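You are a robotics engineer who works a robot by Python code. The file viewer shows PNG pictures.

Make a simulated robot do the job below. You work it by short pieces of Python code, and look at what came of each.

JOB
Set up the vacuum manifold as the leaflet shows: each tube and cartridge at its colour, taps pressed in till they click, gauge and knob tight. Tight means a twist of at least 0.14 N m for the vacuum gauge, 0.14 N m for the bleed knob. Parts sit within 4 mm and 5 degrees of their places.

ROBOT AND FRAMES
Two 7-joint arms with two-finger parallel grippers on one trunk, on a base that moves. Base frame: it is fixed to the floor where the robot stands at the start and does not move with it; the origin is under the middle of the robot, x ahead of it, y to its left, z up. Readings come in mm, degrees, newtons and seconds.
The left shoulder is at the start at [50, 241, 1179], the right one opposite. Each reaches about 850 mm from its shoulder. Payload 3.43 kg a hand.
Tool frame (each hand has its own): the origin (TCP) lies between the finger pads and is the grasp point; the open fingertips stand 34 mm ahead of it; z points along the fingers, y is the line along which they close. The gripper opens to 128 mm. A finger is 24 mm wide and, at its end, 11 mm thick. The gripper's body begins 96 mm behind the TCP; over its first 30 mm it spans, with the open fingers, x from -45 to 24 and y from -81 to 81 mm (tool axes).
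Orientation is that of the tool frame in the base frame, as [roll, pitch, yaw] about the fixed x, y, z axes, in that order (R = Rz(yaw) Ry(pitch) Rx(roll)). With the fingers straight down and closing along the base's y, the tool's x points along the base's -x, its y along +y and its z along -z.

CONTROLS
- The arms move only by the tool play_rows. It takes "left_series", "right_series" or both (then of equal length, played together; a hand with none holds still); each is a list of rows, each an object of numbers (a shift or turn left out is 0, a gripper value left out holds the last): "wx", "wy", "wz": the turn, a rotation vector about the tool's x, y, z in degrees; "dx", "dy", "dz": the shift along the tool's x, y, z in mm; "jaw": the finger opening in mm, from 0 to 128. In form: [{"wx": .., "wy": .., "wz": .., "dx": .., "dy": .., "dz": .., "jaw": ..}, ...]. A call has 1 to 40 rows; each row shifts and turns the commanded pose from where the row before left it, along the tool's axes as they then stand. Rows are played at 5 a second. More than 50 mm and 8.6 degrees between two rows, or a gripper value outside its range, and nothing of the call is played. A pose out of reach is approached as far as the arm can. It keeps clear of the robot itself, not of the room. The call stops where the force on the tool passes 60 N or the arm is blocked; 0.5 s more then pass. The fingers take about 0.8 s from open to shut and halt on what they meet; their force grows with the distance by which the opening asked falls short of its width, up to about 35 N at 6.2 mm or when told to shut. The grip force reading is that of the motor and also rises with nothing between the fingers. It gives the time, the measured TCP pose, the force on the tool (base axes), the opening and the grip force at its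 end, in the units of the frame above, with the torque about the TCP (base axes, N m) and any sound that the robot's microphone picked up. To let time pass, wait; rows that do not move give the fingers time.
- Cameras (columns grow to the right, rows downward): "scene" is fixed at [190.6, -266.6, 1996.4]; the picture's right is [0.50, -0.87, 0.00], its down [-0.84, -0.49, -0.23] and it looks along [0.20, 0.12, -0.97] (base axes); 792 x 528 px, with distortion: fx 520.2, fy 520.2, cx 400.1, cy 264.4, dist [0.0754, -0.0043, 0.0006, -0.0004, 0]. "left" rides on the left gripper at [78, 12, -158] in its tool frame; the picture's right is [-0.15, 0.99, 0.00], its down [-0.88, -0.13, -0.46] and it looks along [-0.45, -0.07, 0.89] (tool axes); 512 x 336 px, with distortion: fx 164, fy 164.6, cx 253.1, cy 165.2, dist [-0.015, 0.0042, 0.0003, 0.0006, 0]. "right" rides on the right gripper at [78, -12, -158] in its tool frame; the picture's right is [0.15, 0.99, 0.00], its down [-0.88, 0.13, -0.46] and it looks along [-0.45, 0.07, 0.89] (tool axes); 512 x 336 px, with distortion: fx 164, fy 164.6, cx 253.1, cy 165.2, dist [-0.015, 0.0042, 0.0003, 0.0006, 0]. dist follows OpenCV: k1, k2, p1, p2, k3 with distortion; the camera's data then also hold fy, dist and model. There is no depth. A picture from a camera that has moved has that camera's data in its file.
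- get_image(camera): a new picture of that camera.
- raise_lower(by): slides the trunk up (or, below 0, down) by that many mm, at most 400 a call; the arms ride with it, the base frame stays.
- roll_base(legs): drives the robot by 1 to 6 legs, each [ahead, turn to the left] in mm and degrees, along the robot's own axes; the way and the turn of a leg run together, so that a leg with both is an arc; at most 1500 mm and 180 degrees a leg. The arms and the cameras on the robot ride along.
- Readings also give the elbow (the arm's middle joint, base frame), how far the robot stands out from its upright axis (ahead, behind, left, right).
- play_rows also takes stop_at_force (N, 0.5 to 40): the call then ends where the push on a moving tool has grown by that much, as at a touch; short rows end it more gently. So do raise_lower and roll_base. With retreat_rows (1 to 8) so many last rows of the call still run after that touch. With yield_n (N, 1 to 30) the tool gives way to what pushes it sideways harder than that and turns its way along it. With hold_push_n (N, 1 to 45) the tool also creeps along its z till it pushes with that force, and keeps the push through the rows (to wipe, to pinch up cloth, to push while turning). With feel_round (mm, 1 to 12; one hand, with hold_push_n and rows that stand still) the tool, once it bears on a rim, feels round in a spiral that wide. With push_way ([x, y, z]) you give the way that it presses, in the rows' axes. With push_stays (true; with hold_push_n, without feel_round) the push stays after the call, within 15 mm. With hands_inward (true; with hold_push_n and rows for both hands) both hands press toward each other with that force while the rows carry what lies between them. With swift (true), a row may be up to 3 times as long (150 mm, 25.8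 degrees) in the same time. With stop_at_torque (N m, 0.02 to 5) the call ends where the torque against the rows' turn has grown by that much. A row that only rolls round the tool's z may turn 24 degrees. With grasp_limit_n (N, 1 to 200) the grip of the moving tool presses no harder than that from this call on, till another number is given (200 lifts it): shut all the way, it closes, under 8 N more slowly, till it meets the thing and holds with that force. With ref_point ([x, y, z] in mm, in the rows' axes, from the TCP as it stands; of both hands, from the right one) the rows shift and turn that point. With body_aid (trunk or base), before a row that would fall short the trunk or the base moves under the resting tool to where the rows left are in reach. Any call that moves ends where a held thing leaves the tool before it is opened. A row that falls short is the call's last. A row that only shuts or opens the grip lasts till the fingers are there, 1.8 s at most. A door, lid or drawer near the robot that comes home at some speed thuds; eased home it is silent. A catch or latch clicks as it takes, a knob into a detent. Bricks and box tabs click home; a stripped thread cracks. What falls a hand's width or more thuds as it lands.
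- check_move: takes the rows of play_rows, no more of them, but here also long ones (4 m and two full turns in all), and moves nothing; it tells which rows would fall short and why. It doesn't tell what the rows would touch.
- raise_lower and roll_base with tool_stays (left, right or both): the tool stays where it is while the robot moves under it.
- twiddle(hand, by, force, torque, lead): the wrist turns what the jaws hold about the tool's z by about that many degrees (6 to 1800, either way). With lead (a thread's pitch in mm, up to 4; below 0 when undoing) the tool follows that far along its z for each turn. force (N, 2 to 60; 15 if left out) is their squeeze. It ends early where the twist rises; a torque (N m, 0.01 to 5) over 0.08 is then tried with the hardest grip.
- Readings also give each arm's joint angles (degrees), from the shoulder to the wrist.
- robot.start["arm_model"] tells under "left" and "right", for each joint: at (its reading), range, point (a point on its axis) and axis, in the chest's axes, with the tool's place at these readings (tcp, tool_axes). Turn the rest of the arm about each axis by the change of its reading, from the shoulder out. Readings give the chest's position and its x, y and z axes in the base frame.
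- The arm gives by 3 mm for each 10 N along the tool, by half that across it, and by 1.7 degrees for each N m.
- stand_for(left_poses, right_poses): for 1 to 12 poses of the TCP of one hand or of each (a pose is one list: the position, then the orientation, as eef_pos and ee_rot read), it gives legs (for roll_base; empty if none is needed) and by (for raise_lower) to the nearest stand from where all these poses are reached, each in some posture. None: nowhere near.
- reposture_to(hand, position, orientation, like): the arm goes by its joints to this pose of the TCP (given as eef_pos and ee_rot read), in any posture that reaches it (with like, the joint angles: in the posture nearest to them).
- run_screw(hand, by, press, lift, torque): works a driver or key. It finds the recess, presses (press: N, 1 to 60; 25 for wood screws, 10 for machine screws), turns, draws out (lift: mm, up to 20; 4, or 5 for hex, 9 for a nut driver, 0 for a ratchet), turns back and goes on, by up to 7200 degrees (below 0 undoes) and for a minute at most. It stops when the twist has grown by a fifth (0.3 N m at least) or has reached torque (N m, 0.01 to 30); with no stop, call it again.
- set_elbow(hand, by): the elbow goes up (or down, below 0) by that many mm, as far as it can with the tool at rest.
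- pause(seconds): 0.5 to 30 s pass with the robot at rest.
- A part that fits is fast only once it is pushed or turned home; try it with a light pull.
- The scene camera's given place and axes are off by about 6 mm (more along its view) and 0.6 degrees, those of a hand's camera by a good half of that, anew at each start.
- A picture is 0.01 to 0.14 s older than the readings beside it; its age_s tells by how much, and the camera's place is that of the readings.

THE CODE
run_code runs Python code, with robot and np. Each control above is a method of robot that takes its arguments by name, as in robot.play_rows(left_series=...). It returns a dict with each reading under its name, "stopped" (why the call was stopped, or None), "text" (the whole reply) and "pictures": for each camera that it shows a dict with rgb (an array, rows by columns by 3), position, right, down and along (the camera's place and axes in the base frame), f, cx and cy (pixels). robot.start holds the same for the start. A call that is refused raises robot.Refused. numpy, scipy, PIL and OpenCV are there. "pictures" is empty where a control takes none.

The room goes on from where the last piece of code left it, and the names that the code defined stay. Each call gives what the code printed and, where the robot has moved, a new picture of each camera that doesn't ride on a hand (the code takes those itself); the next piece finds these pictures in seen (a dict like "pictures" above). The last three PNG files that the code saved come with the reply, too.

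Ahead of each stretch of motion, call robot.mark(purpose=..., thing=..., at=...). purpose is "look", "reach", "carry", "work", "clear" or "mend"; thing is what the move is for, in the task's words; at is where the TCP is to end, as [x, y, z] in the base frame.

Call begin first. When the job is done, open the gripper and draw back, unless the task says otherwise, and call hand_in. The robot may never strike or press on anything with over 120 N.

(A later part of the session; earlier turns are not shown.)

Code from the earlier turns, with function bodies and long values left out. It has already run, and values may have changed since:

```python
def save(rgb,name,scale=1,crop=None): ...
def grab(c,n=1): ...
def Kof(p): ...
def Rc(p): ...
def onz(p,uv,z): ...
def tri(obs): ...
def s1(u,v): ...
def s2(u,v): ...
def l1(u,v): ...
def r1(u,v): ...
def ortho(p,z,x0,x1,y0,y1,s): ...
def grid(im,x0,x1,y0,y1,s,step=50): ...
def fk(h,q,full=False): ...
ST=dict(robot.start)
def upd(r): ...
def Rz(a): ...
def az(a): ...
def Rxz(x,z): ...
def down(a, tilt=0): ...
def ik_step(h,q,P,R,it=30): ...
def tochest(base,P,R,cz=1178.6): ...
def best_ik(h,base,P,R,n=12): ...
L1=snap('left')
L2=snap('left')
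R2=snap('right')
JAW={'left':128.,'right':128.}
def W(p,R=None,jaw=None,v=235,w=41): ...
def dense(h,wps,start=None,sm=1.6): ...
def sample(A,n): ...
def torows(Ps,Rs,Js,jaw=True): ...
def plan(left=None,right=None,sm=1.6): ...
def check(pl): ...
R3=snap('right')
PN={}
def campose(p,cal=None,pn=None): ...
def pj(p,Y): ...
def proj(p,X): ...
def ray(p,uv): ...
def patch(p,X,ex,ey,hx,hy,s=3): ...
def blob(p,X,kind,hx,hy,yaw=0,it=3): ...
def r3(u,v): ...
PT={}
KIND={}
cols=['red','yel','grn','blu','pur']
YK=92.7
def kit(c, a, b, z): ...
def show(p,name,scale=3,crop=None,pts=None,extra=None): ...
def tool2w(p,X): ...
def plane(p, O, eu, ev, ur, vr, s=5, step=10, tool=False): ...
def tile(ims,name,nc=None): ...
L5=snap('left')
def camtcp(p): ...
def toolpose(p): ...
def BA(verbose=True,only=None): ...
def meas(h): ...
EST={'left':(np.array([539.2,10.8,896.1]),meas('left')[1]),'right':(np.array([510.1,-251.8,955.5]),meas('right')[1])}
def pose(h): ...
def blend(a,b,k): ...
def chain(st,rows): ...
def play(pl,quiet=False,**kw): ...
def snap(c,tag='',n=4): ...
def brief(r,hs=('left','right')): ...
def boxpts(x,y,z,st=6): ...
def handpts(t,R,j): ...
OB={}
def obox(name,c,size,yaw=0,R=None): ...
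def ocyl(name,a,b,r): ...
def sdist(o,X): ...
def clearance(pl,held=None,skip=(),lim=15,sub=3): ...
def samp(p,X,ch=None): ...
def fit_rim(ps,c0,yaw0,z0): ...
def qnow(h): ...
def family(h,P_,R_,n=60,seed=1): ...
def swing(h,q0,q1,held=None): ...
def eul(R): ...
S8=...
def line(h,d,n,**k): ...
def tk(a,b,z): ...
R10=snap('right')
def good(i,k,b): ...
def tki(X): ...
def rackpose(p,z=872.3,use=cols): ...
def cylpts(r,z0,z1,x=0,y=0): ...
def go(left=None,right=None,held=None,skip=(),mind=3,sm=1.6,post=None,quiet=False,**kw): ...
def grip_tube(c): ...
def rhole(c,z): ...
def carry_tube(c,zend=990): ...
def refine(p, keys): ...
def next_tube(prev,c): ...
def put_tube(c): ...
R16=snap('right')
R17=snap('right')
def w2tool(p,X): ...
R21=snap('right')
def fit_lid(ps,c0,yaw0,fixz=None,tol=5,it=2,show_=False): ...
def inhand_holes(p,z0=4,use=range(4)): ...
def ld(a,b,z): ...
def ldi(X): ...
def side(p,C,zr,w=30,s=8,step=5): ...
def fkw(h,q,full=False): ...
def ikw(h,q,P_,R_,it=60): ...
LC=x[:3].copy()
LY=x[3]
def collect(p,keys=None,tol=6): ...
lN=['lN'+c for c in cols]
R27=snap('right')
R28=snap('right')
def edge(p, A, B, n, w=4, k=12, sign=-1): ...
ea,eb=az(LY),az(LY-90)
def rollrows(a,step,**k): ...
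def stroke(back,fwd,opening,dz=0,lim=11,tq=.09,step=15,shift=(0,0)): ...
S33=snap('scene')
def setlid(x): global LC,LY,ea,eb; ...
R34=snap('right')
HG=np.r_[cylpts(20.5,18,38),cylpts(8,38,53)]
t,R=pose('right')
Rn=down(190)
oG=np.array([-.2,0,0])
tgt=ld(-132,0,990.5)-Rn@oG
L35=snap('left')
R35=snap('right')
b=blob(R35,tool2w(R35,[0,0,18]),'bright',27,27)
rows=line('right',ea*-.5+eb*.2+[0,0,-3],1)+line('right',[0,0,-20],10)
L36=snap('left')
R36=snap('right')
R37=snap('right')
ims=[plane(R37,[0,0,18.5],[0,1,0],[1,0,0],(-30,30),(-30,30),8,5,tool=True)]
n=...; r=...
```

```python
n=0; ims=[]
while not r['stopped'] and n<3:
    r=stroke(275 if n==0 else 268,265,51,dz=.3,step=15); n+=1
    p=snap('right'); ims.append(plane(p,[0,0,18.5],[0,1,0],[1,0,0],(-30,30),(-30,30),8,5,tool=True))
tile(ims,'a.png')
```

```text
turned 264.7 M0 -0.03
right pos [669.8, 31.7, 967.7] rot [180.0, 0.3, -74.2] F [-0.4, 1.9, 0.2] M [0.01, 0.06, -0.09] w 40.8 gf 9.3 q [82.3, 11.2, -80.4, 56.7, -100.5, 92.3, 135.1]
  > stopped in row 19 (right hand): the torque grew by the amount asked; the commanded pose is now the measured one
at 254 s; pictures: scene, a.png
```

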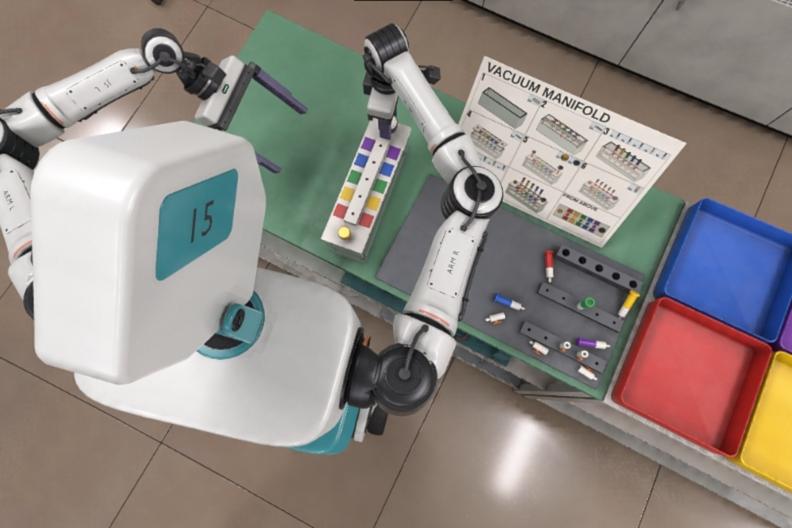

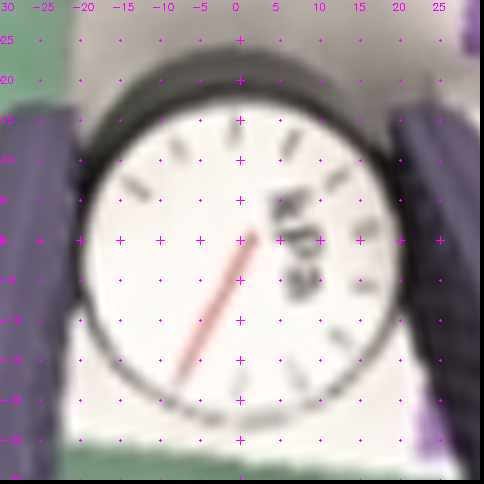

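```python
t0=ST['time']
play({'right_series':[dict(jaw=0)]},grasp_limit_n=200,quiet=True)
r=upd(robot.twiddle(hand='right',by=70,force=20,torque=0.2,lead=1.0)); brief(r,['right']); print(r['time']-t0)
EST['right']=meas('right'); JAW['right']=r['right_width']
L38=snap('left');R38=snap('right');S38=snap('scene')
tile([plane(R38,[0,0,18.5],[0,1,0],[1,0,0],(-30,30),(-30,30),8,5,tool=True),side(L38,ld(-132,0,0),(900,985),35,6)],'a.png'); show(R38,'r.png')
x=fit_lid([S38,L38],LC,LY)
```

```text
right pos [672.0, 31.7, 970.7] rot [-179.4, 0.2, -35.4] F [-0.6, 0.9, 0.4] M [0.02, -0.03, -0.02] w 61.4 gf 0.1 q [83.4, 11.5, -81.9, 57.2, -99.0, 91.6, 96.6]
  > left_mean force: [0.14, 0.25, 0.07]
  > right_mean force: [-0.22, 0.07, 0.08]
  > fingers rolled: 2.0
  > strokes: 2
  > stopped: the twist at the wrist rose to the torque asked for
19.799999999999983
lid fit [541.0, 11.1, 926.93, 189.61] [('s', 84), ('s', 42), ('s', 0), ('s', -42), ('s', -84), ('l', 84), ('l', 42), ('l', 0), ('l', -42), ('l', -84)] rms 0.11
at 274 s; pictures: scene, a.png, r.png
```

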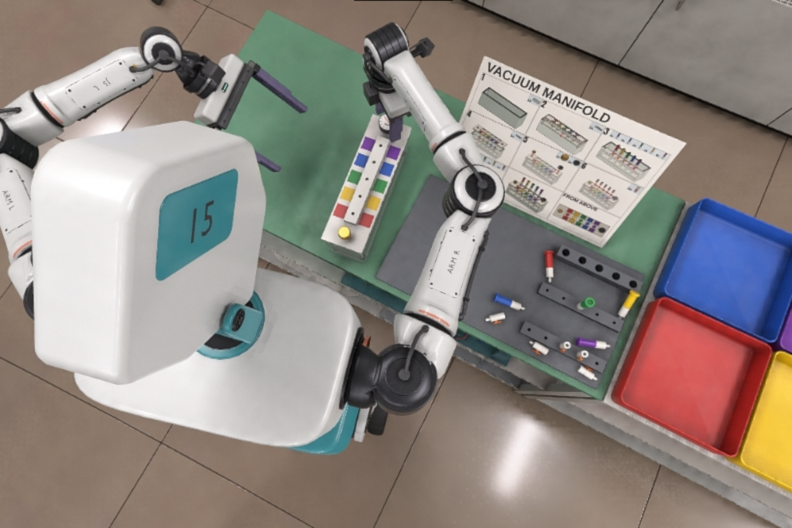

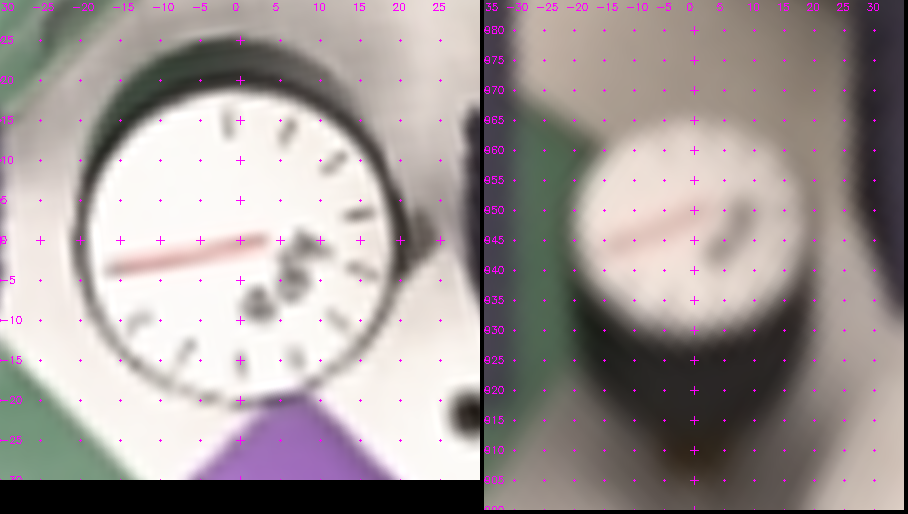

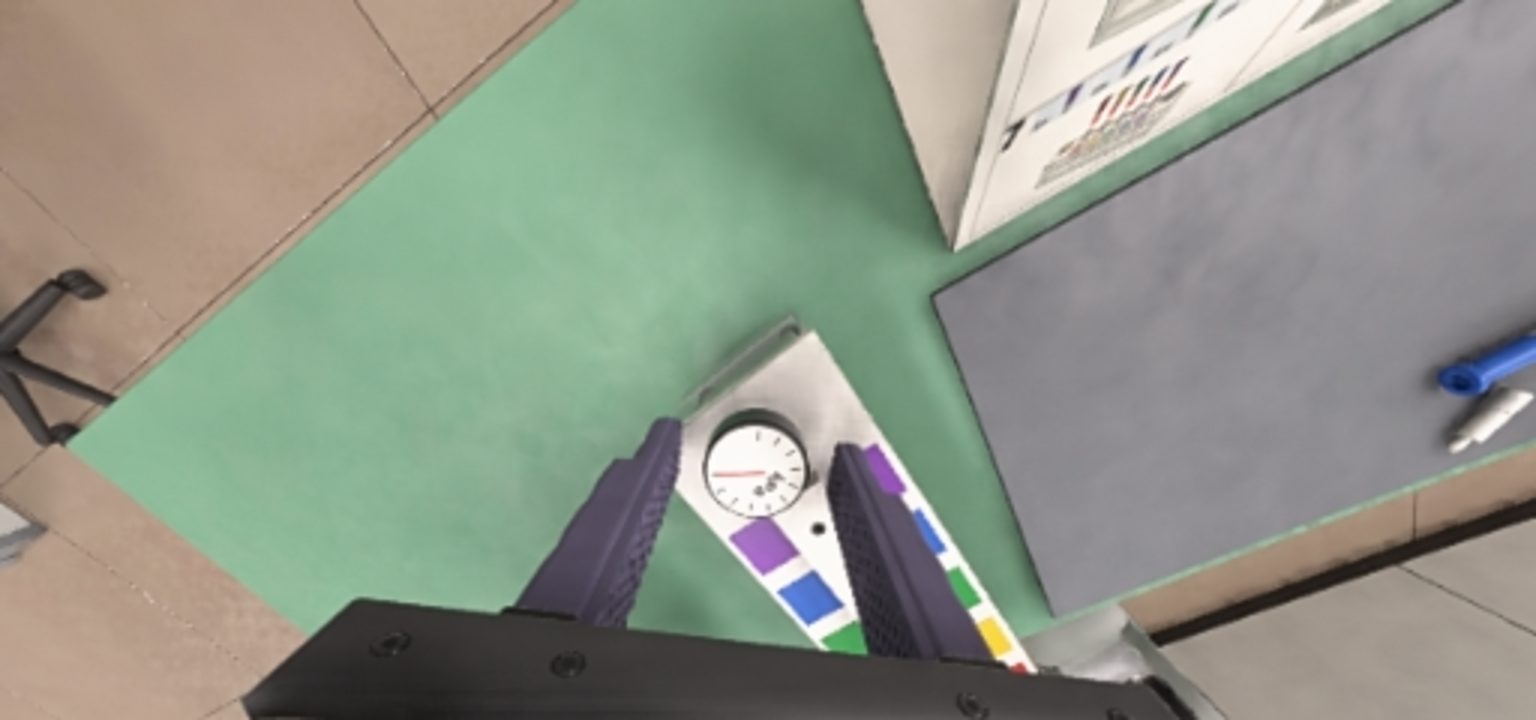

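```python
TAP={}
for i in (2,3):
    X=kit(PT['ts0'],-40*i,0,855); bs=[]
    for p in (S8,S38,R2,R10,R17,R16):
        b=blob(p,X,'dark',5.5,5.5,YK)
        if b is not None and not b['touch']: bs.append((p,b['uv']))
    Y,e=tri(bs); print(i,len(bs),Y,e,'hole',kit(PT['ts0'],-40*i,0,PT['ts0'][2])); TAP[i]=Y
ims=[plane(p,[0,0,813.5],[0,-1,0],[1,0,0],(355,645),(400,480),5,10) for p in (S38,R2,R10,R17)]
tile(ims,'a.png',1)
tile([show(R10,None,10,(90,0,170,75)),show(R16,None,10,(80,30,160,110)),show(R17,None,9,(70,15,150,160))],'b.png')
```

```text
2 6 [ 451.5 -539.2  852.3] [array([-0., -0.]), array([-0. , -0.1]), array([-0. , -0.1]), array([ 0.1, -0. ]), array([-0.2,  0.1]), array([ 0. , -0.1])] hole [ 451.6 -539.2  820.3]
3 5 [ 453.3 -579.1  852.1] [array([-0., -0.]), array([-0., -0.]), array([-0.1, -0.1]), array([ 0.1, -0.1]), array([-0.,  0.])] hole [ 453.5 -579.2  820.3]
at 274 s; pictures: a.png
```

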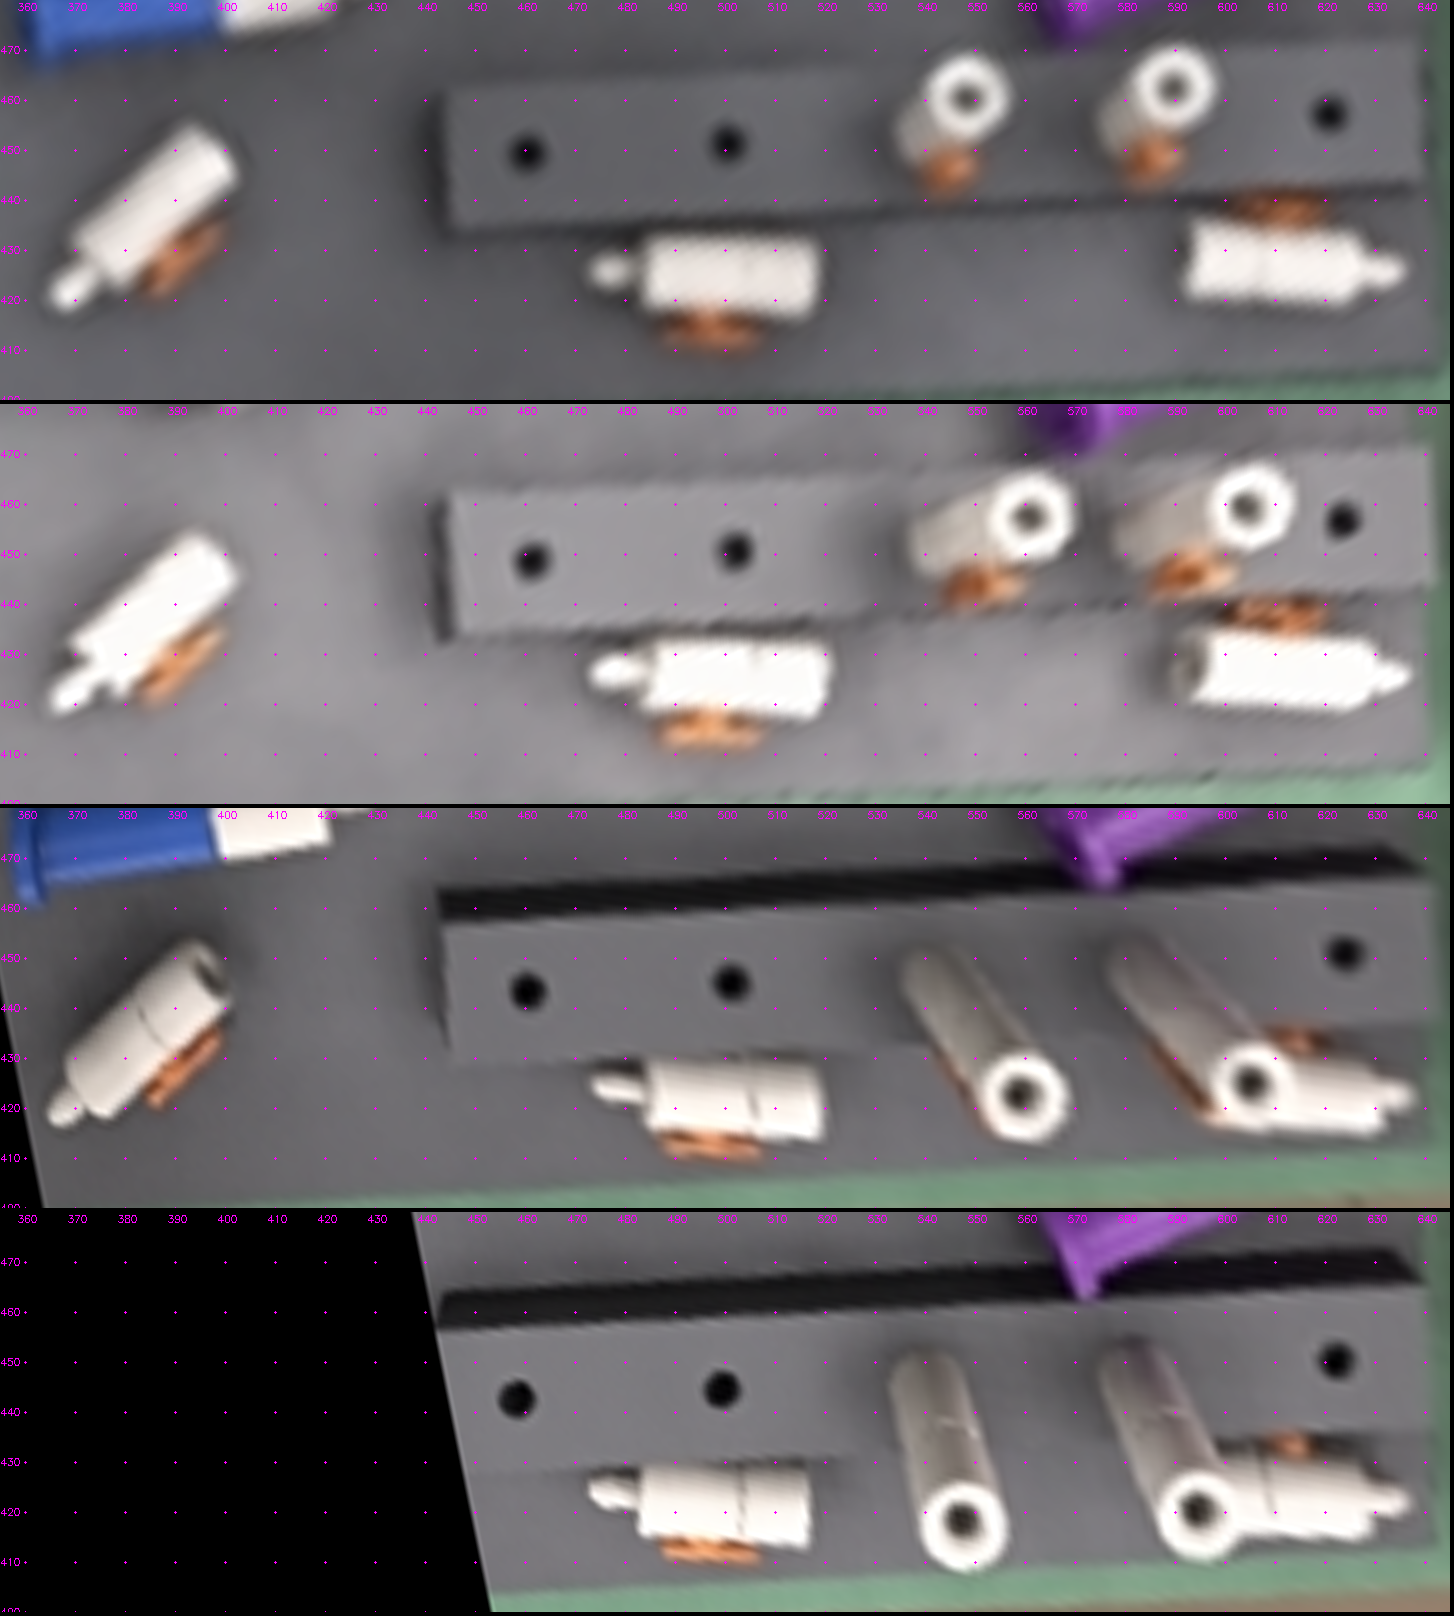

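```python
def orange(p,X,rad=14):
    o,R=campose(p); n=np.array(X)-o; n/=np.linalg.norm(n); ex=np.cross(n,R[:,1]);ex/=np.linalg.norm(ex);ey=np.cross(n,ex)
    im,G=patch(p,X,ex,ey,rad,rad); f=im[...,0]-im[...,2]; f=f-np.median(f); 
    w=np.clip(f/np.percentile(f,99.5)-.3,0,.4); Y=(G*w[...,None]).sum((0,1))/w.sum(); return proj(p,Y)[0],f.max()
for i in (2,3):
    X=TAP[i]+[-11,-.5,-20]; bs=[(p,orange(p,X,12)[0]) for p in (S8,S38,R2,L2,L1)]
    Y,e=tri(bs); d=Y-TAP[i]; print(i,Y,d,np.degrees(np.arctan2(d[1],d[0]))%360,e)
ims=[plane(p,[0,0,808],[0,-1,0],[1,0,0],(70,110),(365,405),8,5) for p in (R3,R27,R34,L5,R21,R28)]
tile(ims,'a.png',3)
```

```text
2 [ 441.8 -540.   834.9] [ -9.7  -0.8 -17.4] 184.7805207729331 [array([-0.1, -0.2]), array([0.1, 0. ]), array([-0. ,  0.1]), array([ 0.3, -0. ]), array([-0.3, -0.1])]
3 [ 441.7 -578.6  838.8] [-11.6   0.5 -13.3] 177.73979777791104 [array([-0.4,  0.5]), array([-0.4,  0.5]), array([ 0.1, -0.2]), array([0.3, 1.1]), array([-0.1,  0.3])]
at 274 s; pictures: a.png
```

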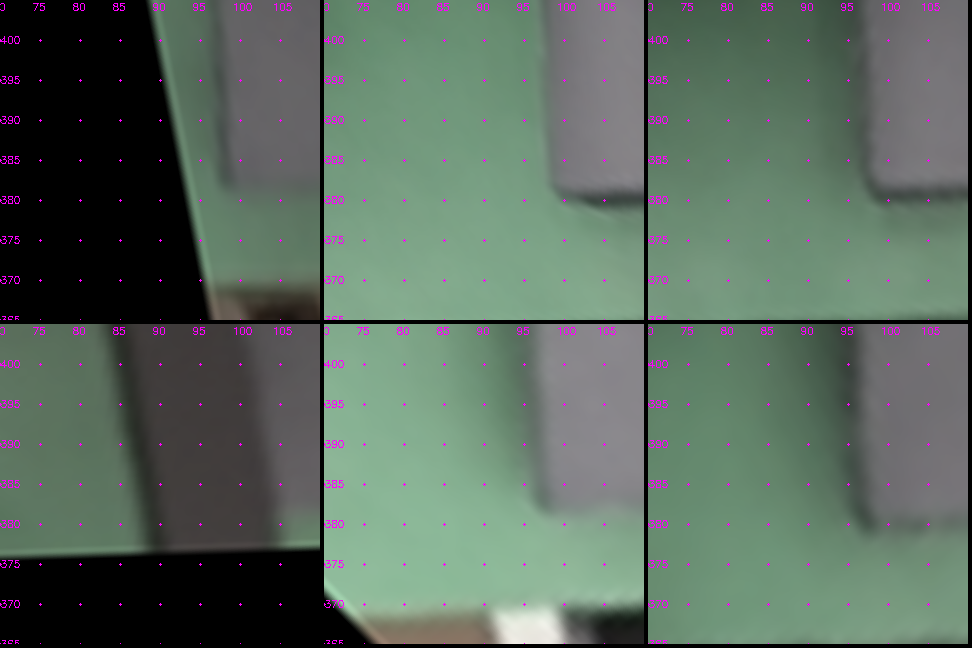

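```python
ZM=806.3; obox('mat',kit((536,-367),0,0,ZM-3),[290,545,6],2.7)
OB.pop('studP'); ocyl('gauge',ld(-132,0,930),ld(-132,0,950.5),20.5)
for i in(2,3): ocyl('tap%d'%i,TAP[i]-[0,0,32],TAP[i],7.5)
obox('ts',kit(PT['ts0'],-80,0,813.3),[28,195,14],2.7); obox('cs',kit(PT['cs0'],-80,0,814.3),[28,195,16],2.7)
ocyl('cpur',[479,-567,817],[505,-630,813],10.5); ocyl('cblu',[478,-362,817],[486,-432,813],10.5)
ocyl('cred',[637,-421,817],[573,-454,813],10.5); ocyl('cyel',[637,-625,842],[575,-622,815],10.5)
t,R=pose('right'); X=TAP[2]
robot.mark(purpose='reach',thing='tap',at=[X[0],X[1],866])
r=go(right=[W(t+[0,0,40],R,v=120),W([560,-260,985],down(-15),jaw=27),W([X[0],X[1],915],down(2.7)),W([X[0],X[1],866],down(2.7),v=90)],post=('right',[dict(jaw=0)]),grasp_limit_n=200)
R39=snap('right');S39=snap('scene');L39=snap('left'); show(R39,'r.png')
fx=[k for k in KIND if k[:2] in('ts','cs')]
print(refine(R39,fx),PN.get(R39['id']))
b=blob(R39,tool2w(R39,[0,0,14]),'dark',5.5,5.5); print(w2tool(R39,b['X']),b['area'],w2tool(R39,X))
tile([plane(R39,[0,0,14],[0,1,0],[1,0,0],(-25,25),(-25,25),12,5,tool=True)],'a.png')
x=fit_lid([S39,L39],LC,LY,fixz=929.45)
```

```text
clear: {('right', 'ridge'): (9.5, 1), ('right', 'gauge'): (10.0, 1), ('right', 'tap2'): (6.0, 20), ('right', 'tap3'): (7.9, 20), ('right', 'ts'): (11.7, 20), ('right', 'cpur'): (12.8, 20)}
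check: 20 rows; every row is in reach
right dev [0.9 2.4 1.6]
right pos [452.4, -536.8, 867.6] rot [179.9, -0.1, 2.6] F [-0.6, -0.3, 1.8] M [0.01, 0.03, -0.02] w 13.1 gf 34.9 q [67.9, 111.4, -100.7, 108.8, -92.6, 57.7, 11.0]
Traceback (most recent call last):
  File "code73", line 13, in <module>
    print(refine(R39,fx),PN.get(R39['id']))
          ~~~~~~^^^^^^^^
  File "code40", line 5, in refine
    got=[k for k in collect(p,keys,tol=3) if good(p['id'],k,OBS[(p['id'],k)])]
                    ~~~~~~~^^^^^^^^^^^^^^
  File "code57", line 6, in collect
    got=_collect(p,keys,tol); out=[]
  File "code37", line 16, in collect
    uv=proj(p,PT[k])[0]; o,R=campose(p)
              ~~^^^
KeyError: 'ts2'
at 280 s; pictures: scene, r.png
```

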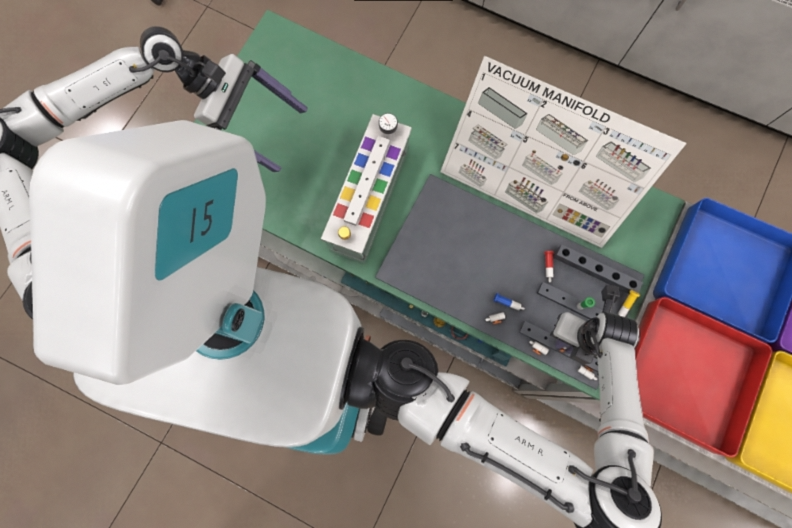

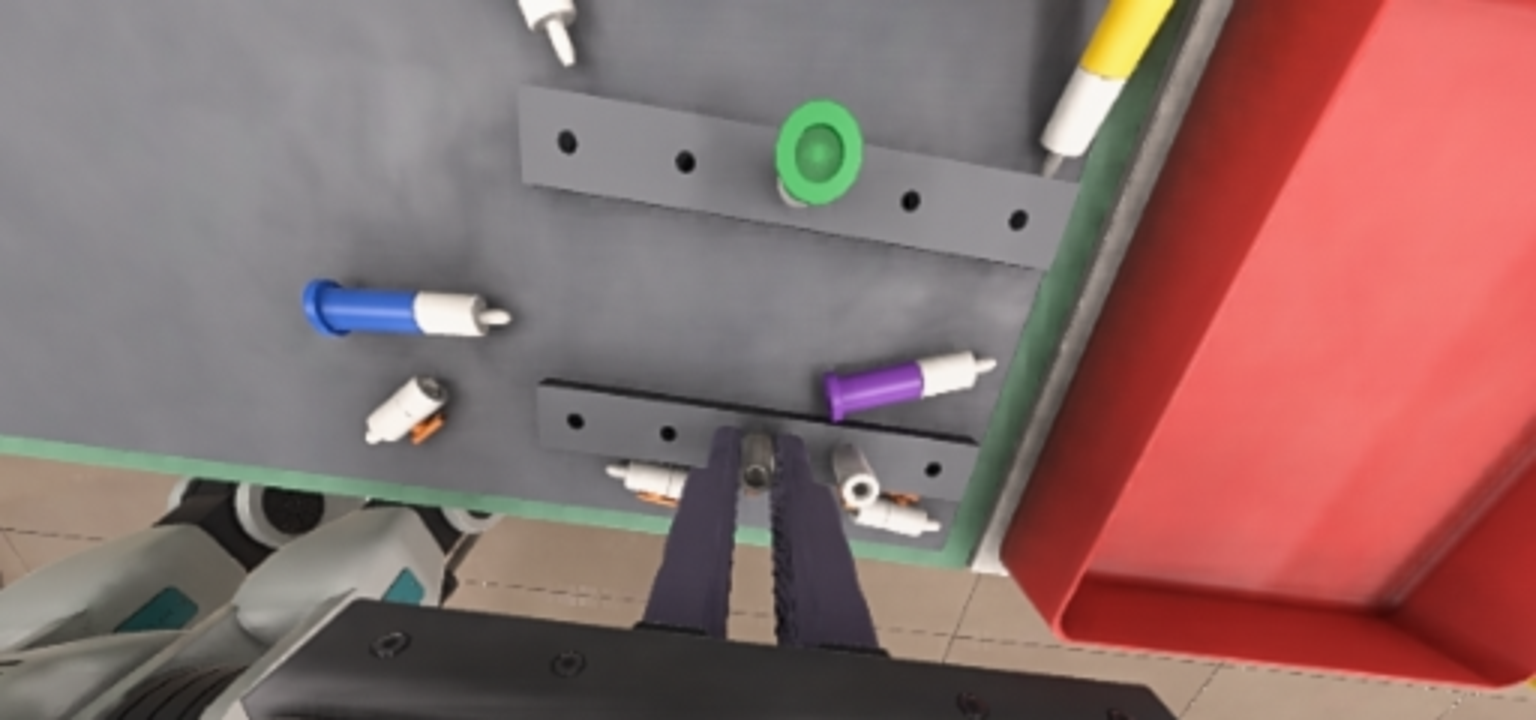

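```python
for k in ('ts2','ts3','cs2'): KIND.pop(k,None)
fx=[k for k in KIND if k[:2] in('ts','cs')]
print(refine(R39,fx),PN.get(R39['id']))
b=blob(R39,tool2w(R39,[0,0,14]),'dark',5.5,5.5); print(w2tool(R39,b['X']),b['area'],w2tool(R39,X))
tile([plane(R39,[0,0,15],[0,1,0],[1,0,0],(-25,25),(-25,25),12,5,tool=True)],'a.png')
x=fit_lid([S39,L39],LC,LY,fixz=929.45)
x=fit_lid([S39],LC,LY,fixz=929.45)
x=fit_lid([S33],LC,LY,fixz=929.45) if 0 else x
print(LC,LY)
```

```text
7 [-0.1  0.2  0.4  0.  -0.  -0. ]
[-1.4 -0.3 14. ] 33.111111111111114 [-0.6  1.3 15.4]
lid fit [540.45, 11.36, 929.38, 189.75] [('s', 84), ('s', 42), ('s', 0), ('s', -42), ('s', -84), ('l', 84), ('l', 42), ('l', 0), ('l', -42), ('l', -84)] rms 0.48
lid fit [540.45, 10.42, 929.45, 189.64] [('s', 84), ('s', 42), ('s', 0), ('s', -42), ('s', -84)] rms 0.06
[540.6  10.4 929.5] 189.6686344177368
at 280 s; pictures: a.png
```

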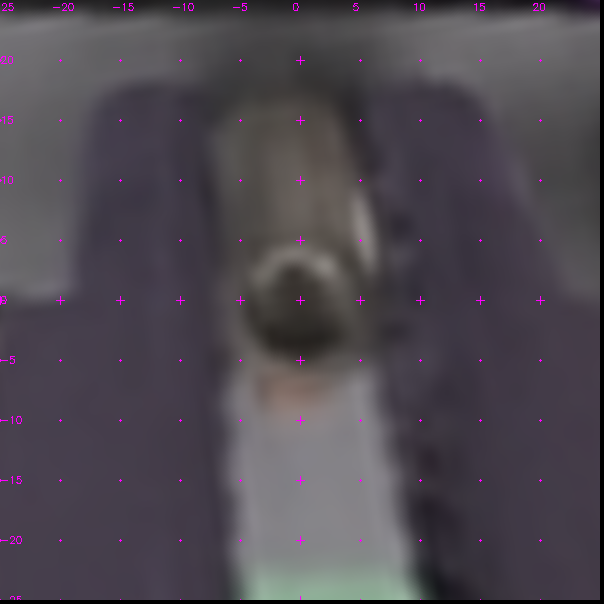

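```python
OB.pop('tap2'); oT=np.array([-.8,0,0]); HP=np.r_[cylpts(7.5,15,47.4,-.8),cylpts(3,47.4,58.4,-.8)]
def hole(c,z): return ld((2-cols.index(c))*42,0,z)
def carry_tap(c,oT):
    t,R=pose('right'); Rn=down(LY-90); tgt=hole(c,993.5)-Rn@oT
    robot.mark(purpose='carry',thing='tap',at=[tgt[0],tgt[1],977])
    return go(right=[W(t+[0,0,28],R,v=70),W([510,-400,960],down(22)),W([tgt[0]-8,tgt[1]-70,1018],down(88)),W(tgt+[0,0,16],Rn,v=200),W(tgt,Rn,v=60)],held={'right':HP},skip=['ts'],sm=2)
r=carry_tap('pur',oT)
L40=snap('left');R40=snap('right'); show(R40,'r.png')
print(refine(R40,lN),refine(L40,lN),PN[R40['id']],PN[L40['id']])
b=blob(R40,tool2w(R40,[0,0,15.4]),'dark',5.5,5.5); print(w2tool(R40,b['X']),b['area'])
print('tip by right picture',ldi(tool2w(R40,oT+[0,0,58.4])),'EST',ldi(EST['right'][0]+EST['right'][1]@(oT+[0,0,58.4])))
tile([plane(R40,[0,0,0],[0,1,0],[0,0,-1],(-25,25),(-85,5),8,5,tool=True),side(L40,hole('pur',0),(915,1005),25,8)],'a.png')
```

```text
clear: {('right', 'table'): (9.5, 1), ('right', 'mat'): (3.2, 1), ('right', 'ridge'): (5.7, 19), ('right', 'gauge'): (13.4, 19)}
check: 19 rows; every row is in reach
right dev [-0.9 -0.2  0.1]
right pos [622.3, 25.1, 993.6] rot [179.9, 0.1, 99.7] F [0.2, 0.6, -0.3] M [-0.02, 0.02, 0.02] w 13.1 gf 34.8 q [84.3, 16.9, -81.5, 73.6, -97.2, 95.1, -27.5]
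4 2 [ 0.4  0.2 -0.3  0.  -0.   0. ] [ 0.2 -0.9  0.8 -0.1 -0.   0. ]
[-0.6 -0.3 15.4] 32.44444444444444
tip by right picture [-84.    0.  934.7] EST [-83.7  -0.  935. ]
at 284 s; pictures: scene, r.png, a.png
```

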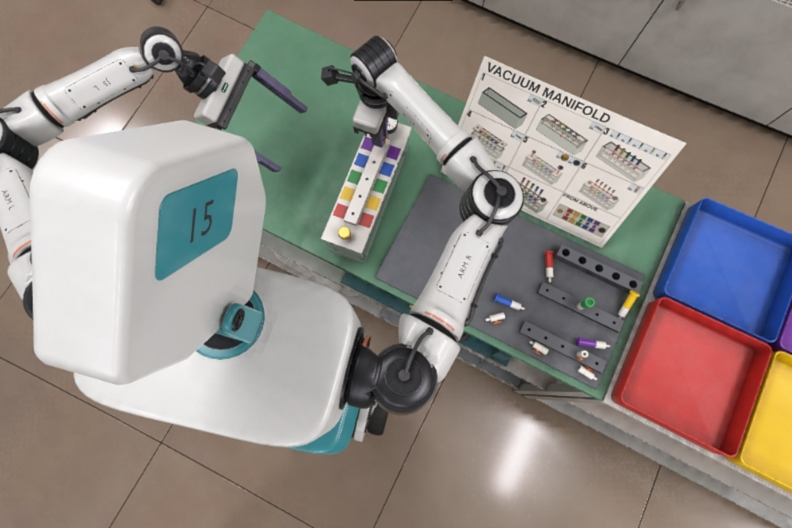

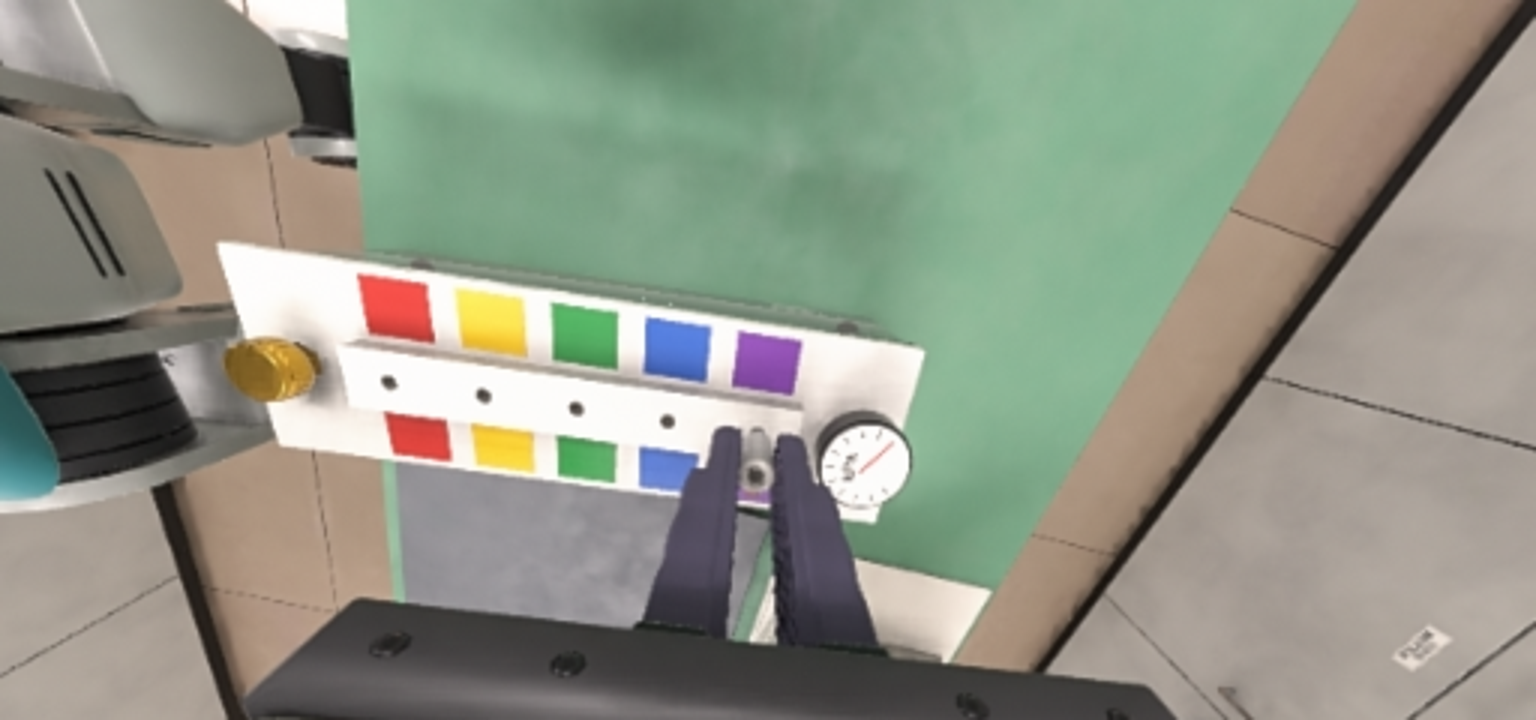

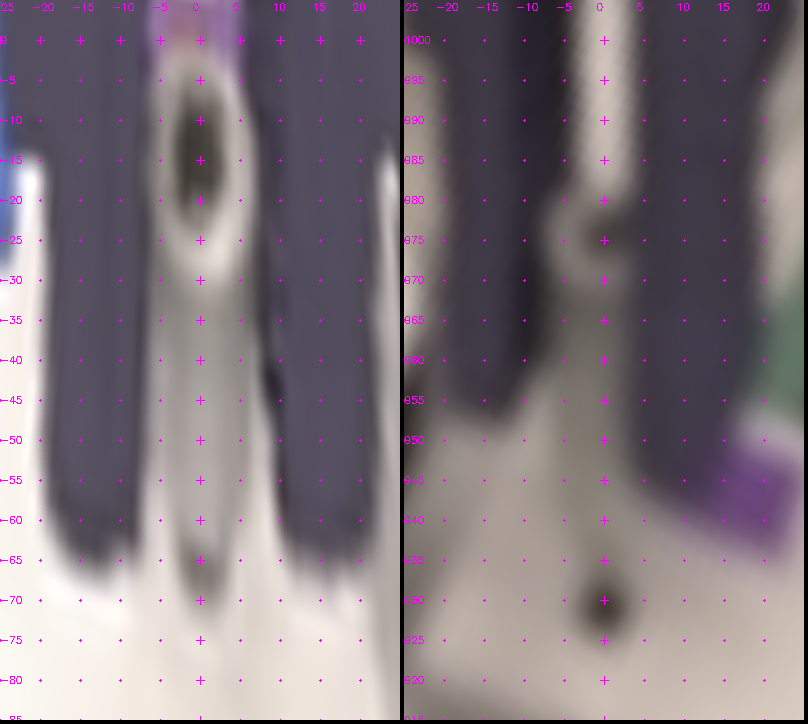

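```python
r=play({'right_series':line('right',[0,0,-19],9)},stop_at_force=5)
R41=snap('right'); refine(R41,lN); print('body bottom',ldi(tool2w(R41,oT+[0,0,47.4])))
```

```text
right dev [ 0.1 -0.7  2.6]
right pos [623.0, 24.5, 977.0] rot [-179.9, 0.0, 99.7] F [-0.1, 0.0, -3.4] M [0.04, 0.01, 0.0] w 13.1 gf 35.2 q [83.0, 17.1, -82.2, 73.5, -98.0, 93.7, -27.7]
  > heard: snap
  > stopped in row 9 (right hand): the force on the tool changed by as much as was asked; the commanded pose now lies on the row's line, as far along as the tool got
body bottom [-84.   -0.5 930. ]
at 287 s; pictures: scene
```

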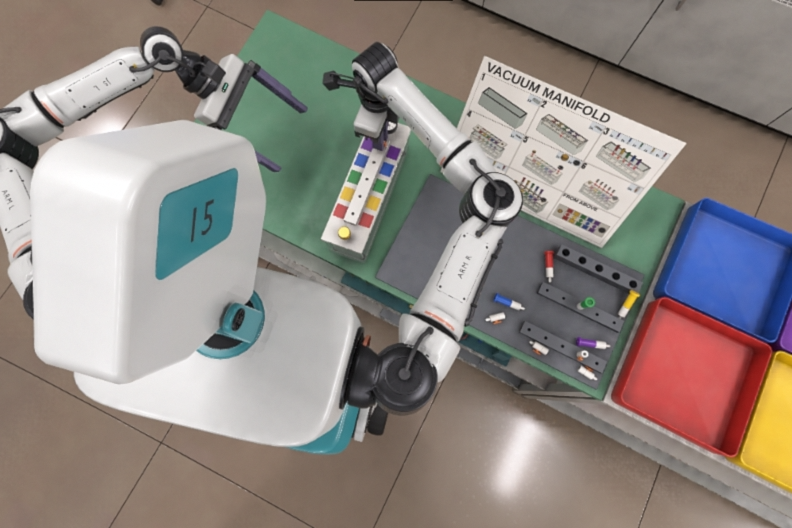

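```python
robot.mark(purpose='work',thing='tap',at=[623,24.5,976])
r=play({'right_series':[dict(dz=2),dict(dz=2),{}]})
robot.mark(purpose='clear',thing='tap',at=[623,24.5,1015])
r=play({'right_series':[dict(dz=-3),dict(jaw=25)]},quiet=True)
ocyl('Tpur',hole('pur',929),hole('pur',961.5),7)
t,R=pose('right'); X=TAP[3]
robot.mark(purpose='reach',thing='tap',at=[X[0],X[1],866])
r=go(right=[W(t+[0,0,42],R,v=110),W([560,-260,1000],down(50),jaw=27),W([X[0],X[1],915],down(2.7)),W([X[0],X[1],866],down(2.7),v=90)],post=('right',[dict(jaw=0)]),grasp_limit_n=200)
R42=snap('right');S42=snap('scene');L42=snap('left'); show(R42,'r.png')
print(refine(R42,fx),PN.get(R42['id']))
b=blob(R42,tool2w(R42,[0,0,w2tool(R42,X)[2]]),'dark',5.5,5.5); print(w2tool(R42,b['X']),b['area'],w2tool(R42,X))
x=fit_lid([S42],LC,LY,fixz=929.45)
tile([show(S42,None,8,(345,105,425,200)),show(L42,None,7,(165,50,265,140))],'a.png')
```

```text
right dev [-0.4 -0.1  3.4]
right pos [622.6, 24.7, 976.7] rot [-180.0, 0.0, 99.7] F [2.2, 0.1, 0.0] M [0.03, 0.05, 0.05] w 13.1 gf 34.8 q [82.9, 17.2, -82.2, 73.8, -98.1, 93.6, -27.5]
clear: {('right', 'gauge'): (4.9, 1), ('right', 'Tpur'): (4.6, 1), ('right', 'tap3'): (6.0, 20), ('right', 'cpur'): (11.9, 20), ('right', 'ts'): (11.7, 20)}
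check: 20 rows; every row is in reach
right dev [ 3.3 -2.3  0. ]
right pos [456.6, -581.4, 866.0] rot [180.0, 0.2, 2.6] F [-0.6, 1.8, -1.1] M [0.08, 0.0, -0.02] w 13.3 gf 34.4 q [68.4, 111.9, -100.2, 101.0, -87.4, 59.0, 1.3]
7 [ 0.1  0.2 -0.1 -0.  -0.   0. ]
[-3.1 -0.6 13.7] 34.55555555555556 [-1.9 -1.  13.7]
lid fit [539.64, 10.4, 929.45, 189.64] [('s', 84), ('s', 42), ('s', 0), ('s', -42)] rms 0.05
at 294 s; pictures: scene, r.png, a.png
```

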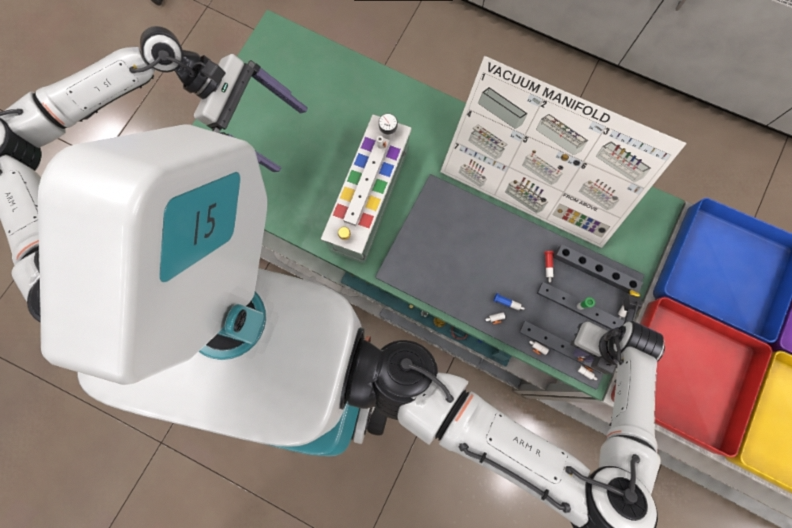

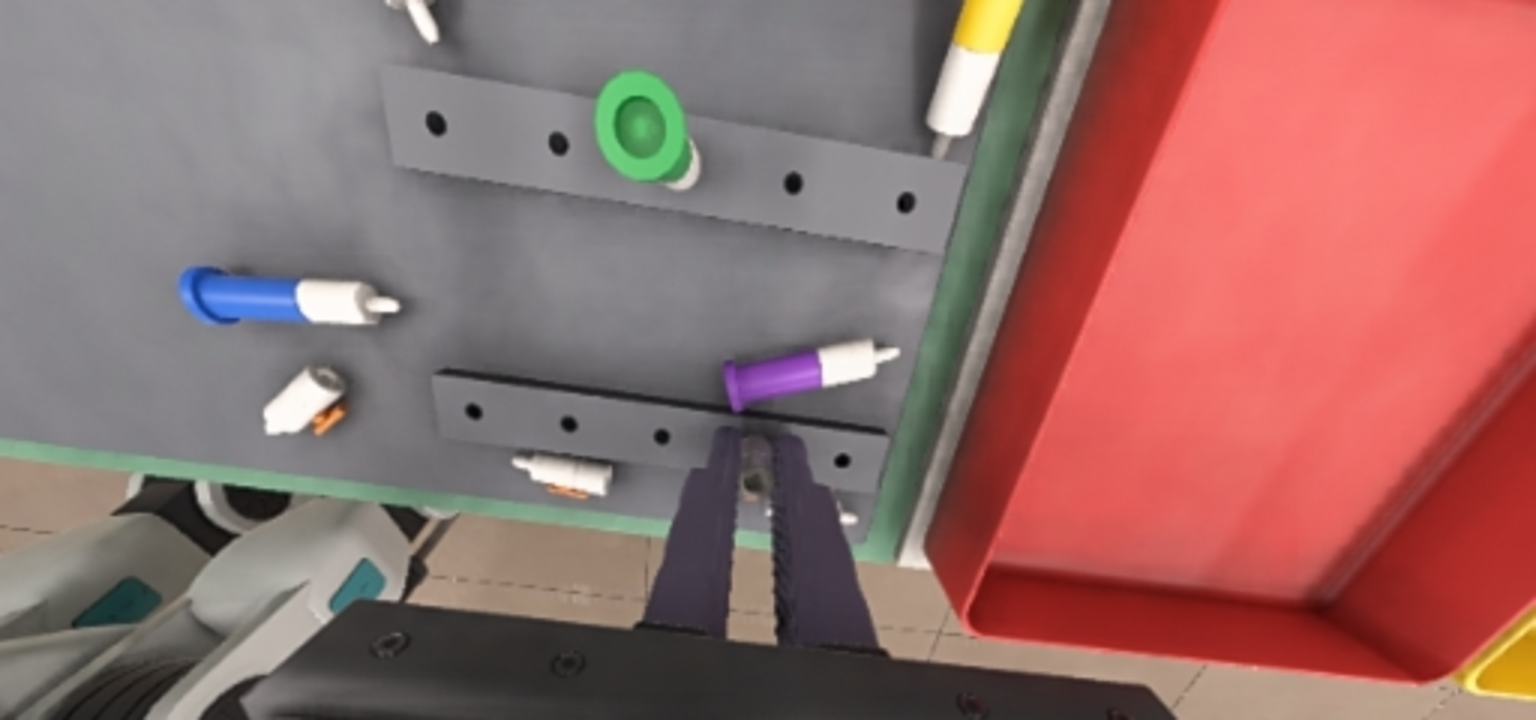

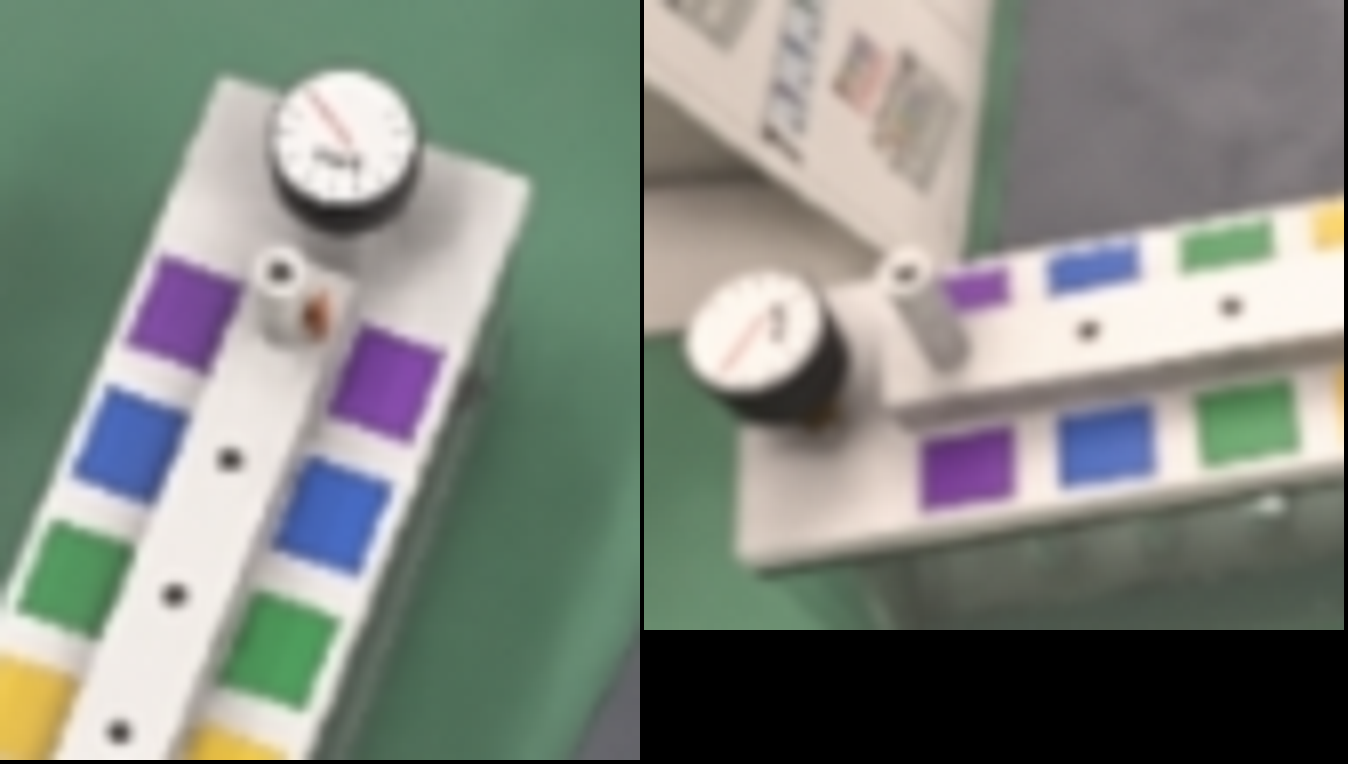

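```python
setlid(x); print(refine(L42,lN[:4]),PN[L42['id']])
def taptop(c,ps,z=961.5):
    bs=[(p,blob(p,hole(c,z),'dark',5.5,5.5,LY)) for p in ps]; bs=[(p,b['uv']) for p,b in bs if b is not None]
    X,e=tri(bs); return ldi(X),e
print(taptop('pur',[S42,L42]))
bs=[(p,blob(p,ld(-132,0,950),'bright',26,26,LY)) for p in (S42,L42)]
print([ (b['area'],b['touch']) for p,b in bs])
tile([side(L42,hole('pur',0),(915,985),25,9),side(S42,hole('pur',0),(905,985),25,9),plane(S42,hole('pur',943),-eb,ea*-1,(-25,25),(-25,25),10,5),plane(R42,[0,0,13.7],[0,1,0],[1,0,0],(-20,20),(-25,25),12,5,tool=True)],'a.png')
```

```text
1 [ 0.  -1.3  1.  -0.1 -0.  -0. ]
(array([-84. ,   0.2, 961. ]), [array([-0.1,  0.2]), array([-0.2, -0. ])])
[(np.float64(1098.4444444444443), np.False_), (np.float64(1174.3333333333333), np.False_)]
at 294 s; pictures: a.png
```

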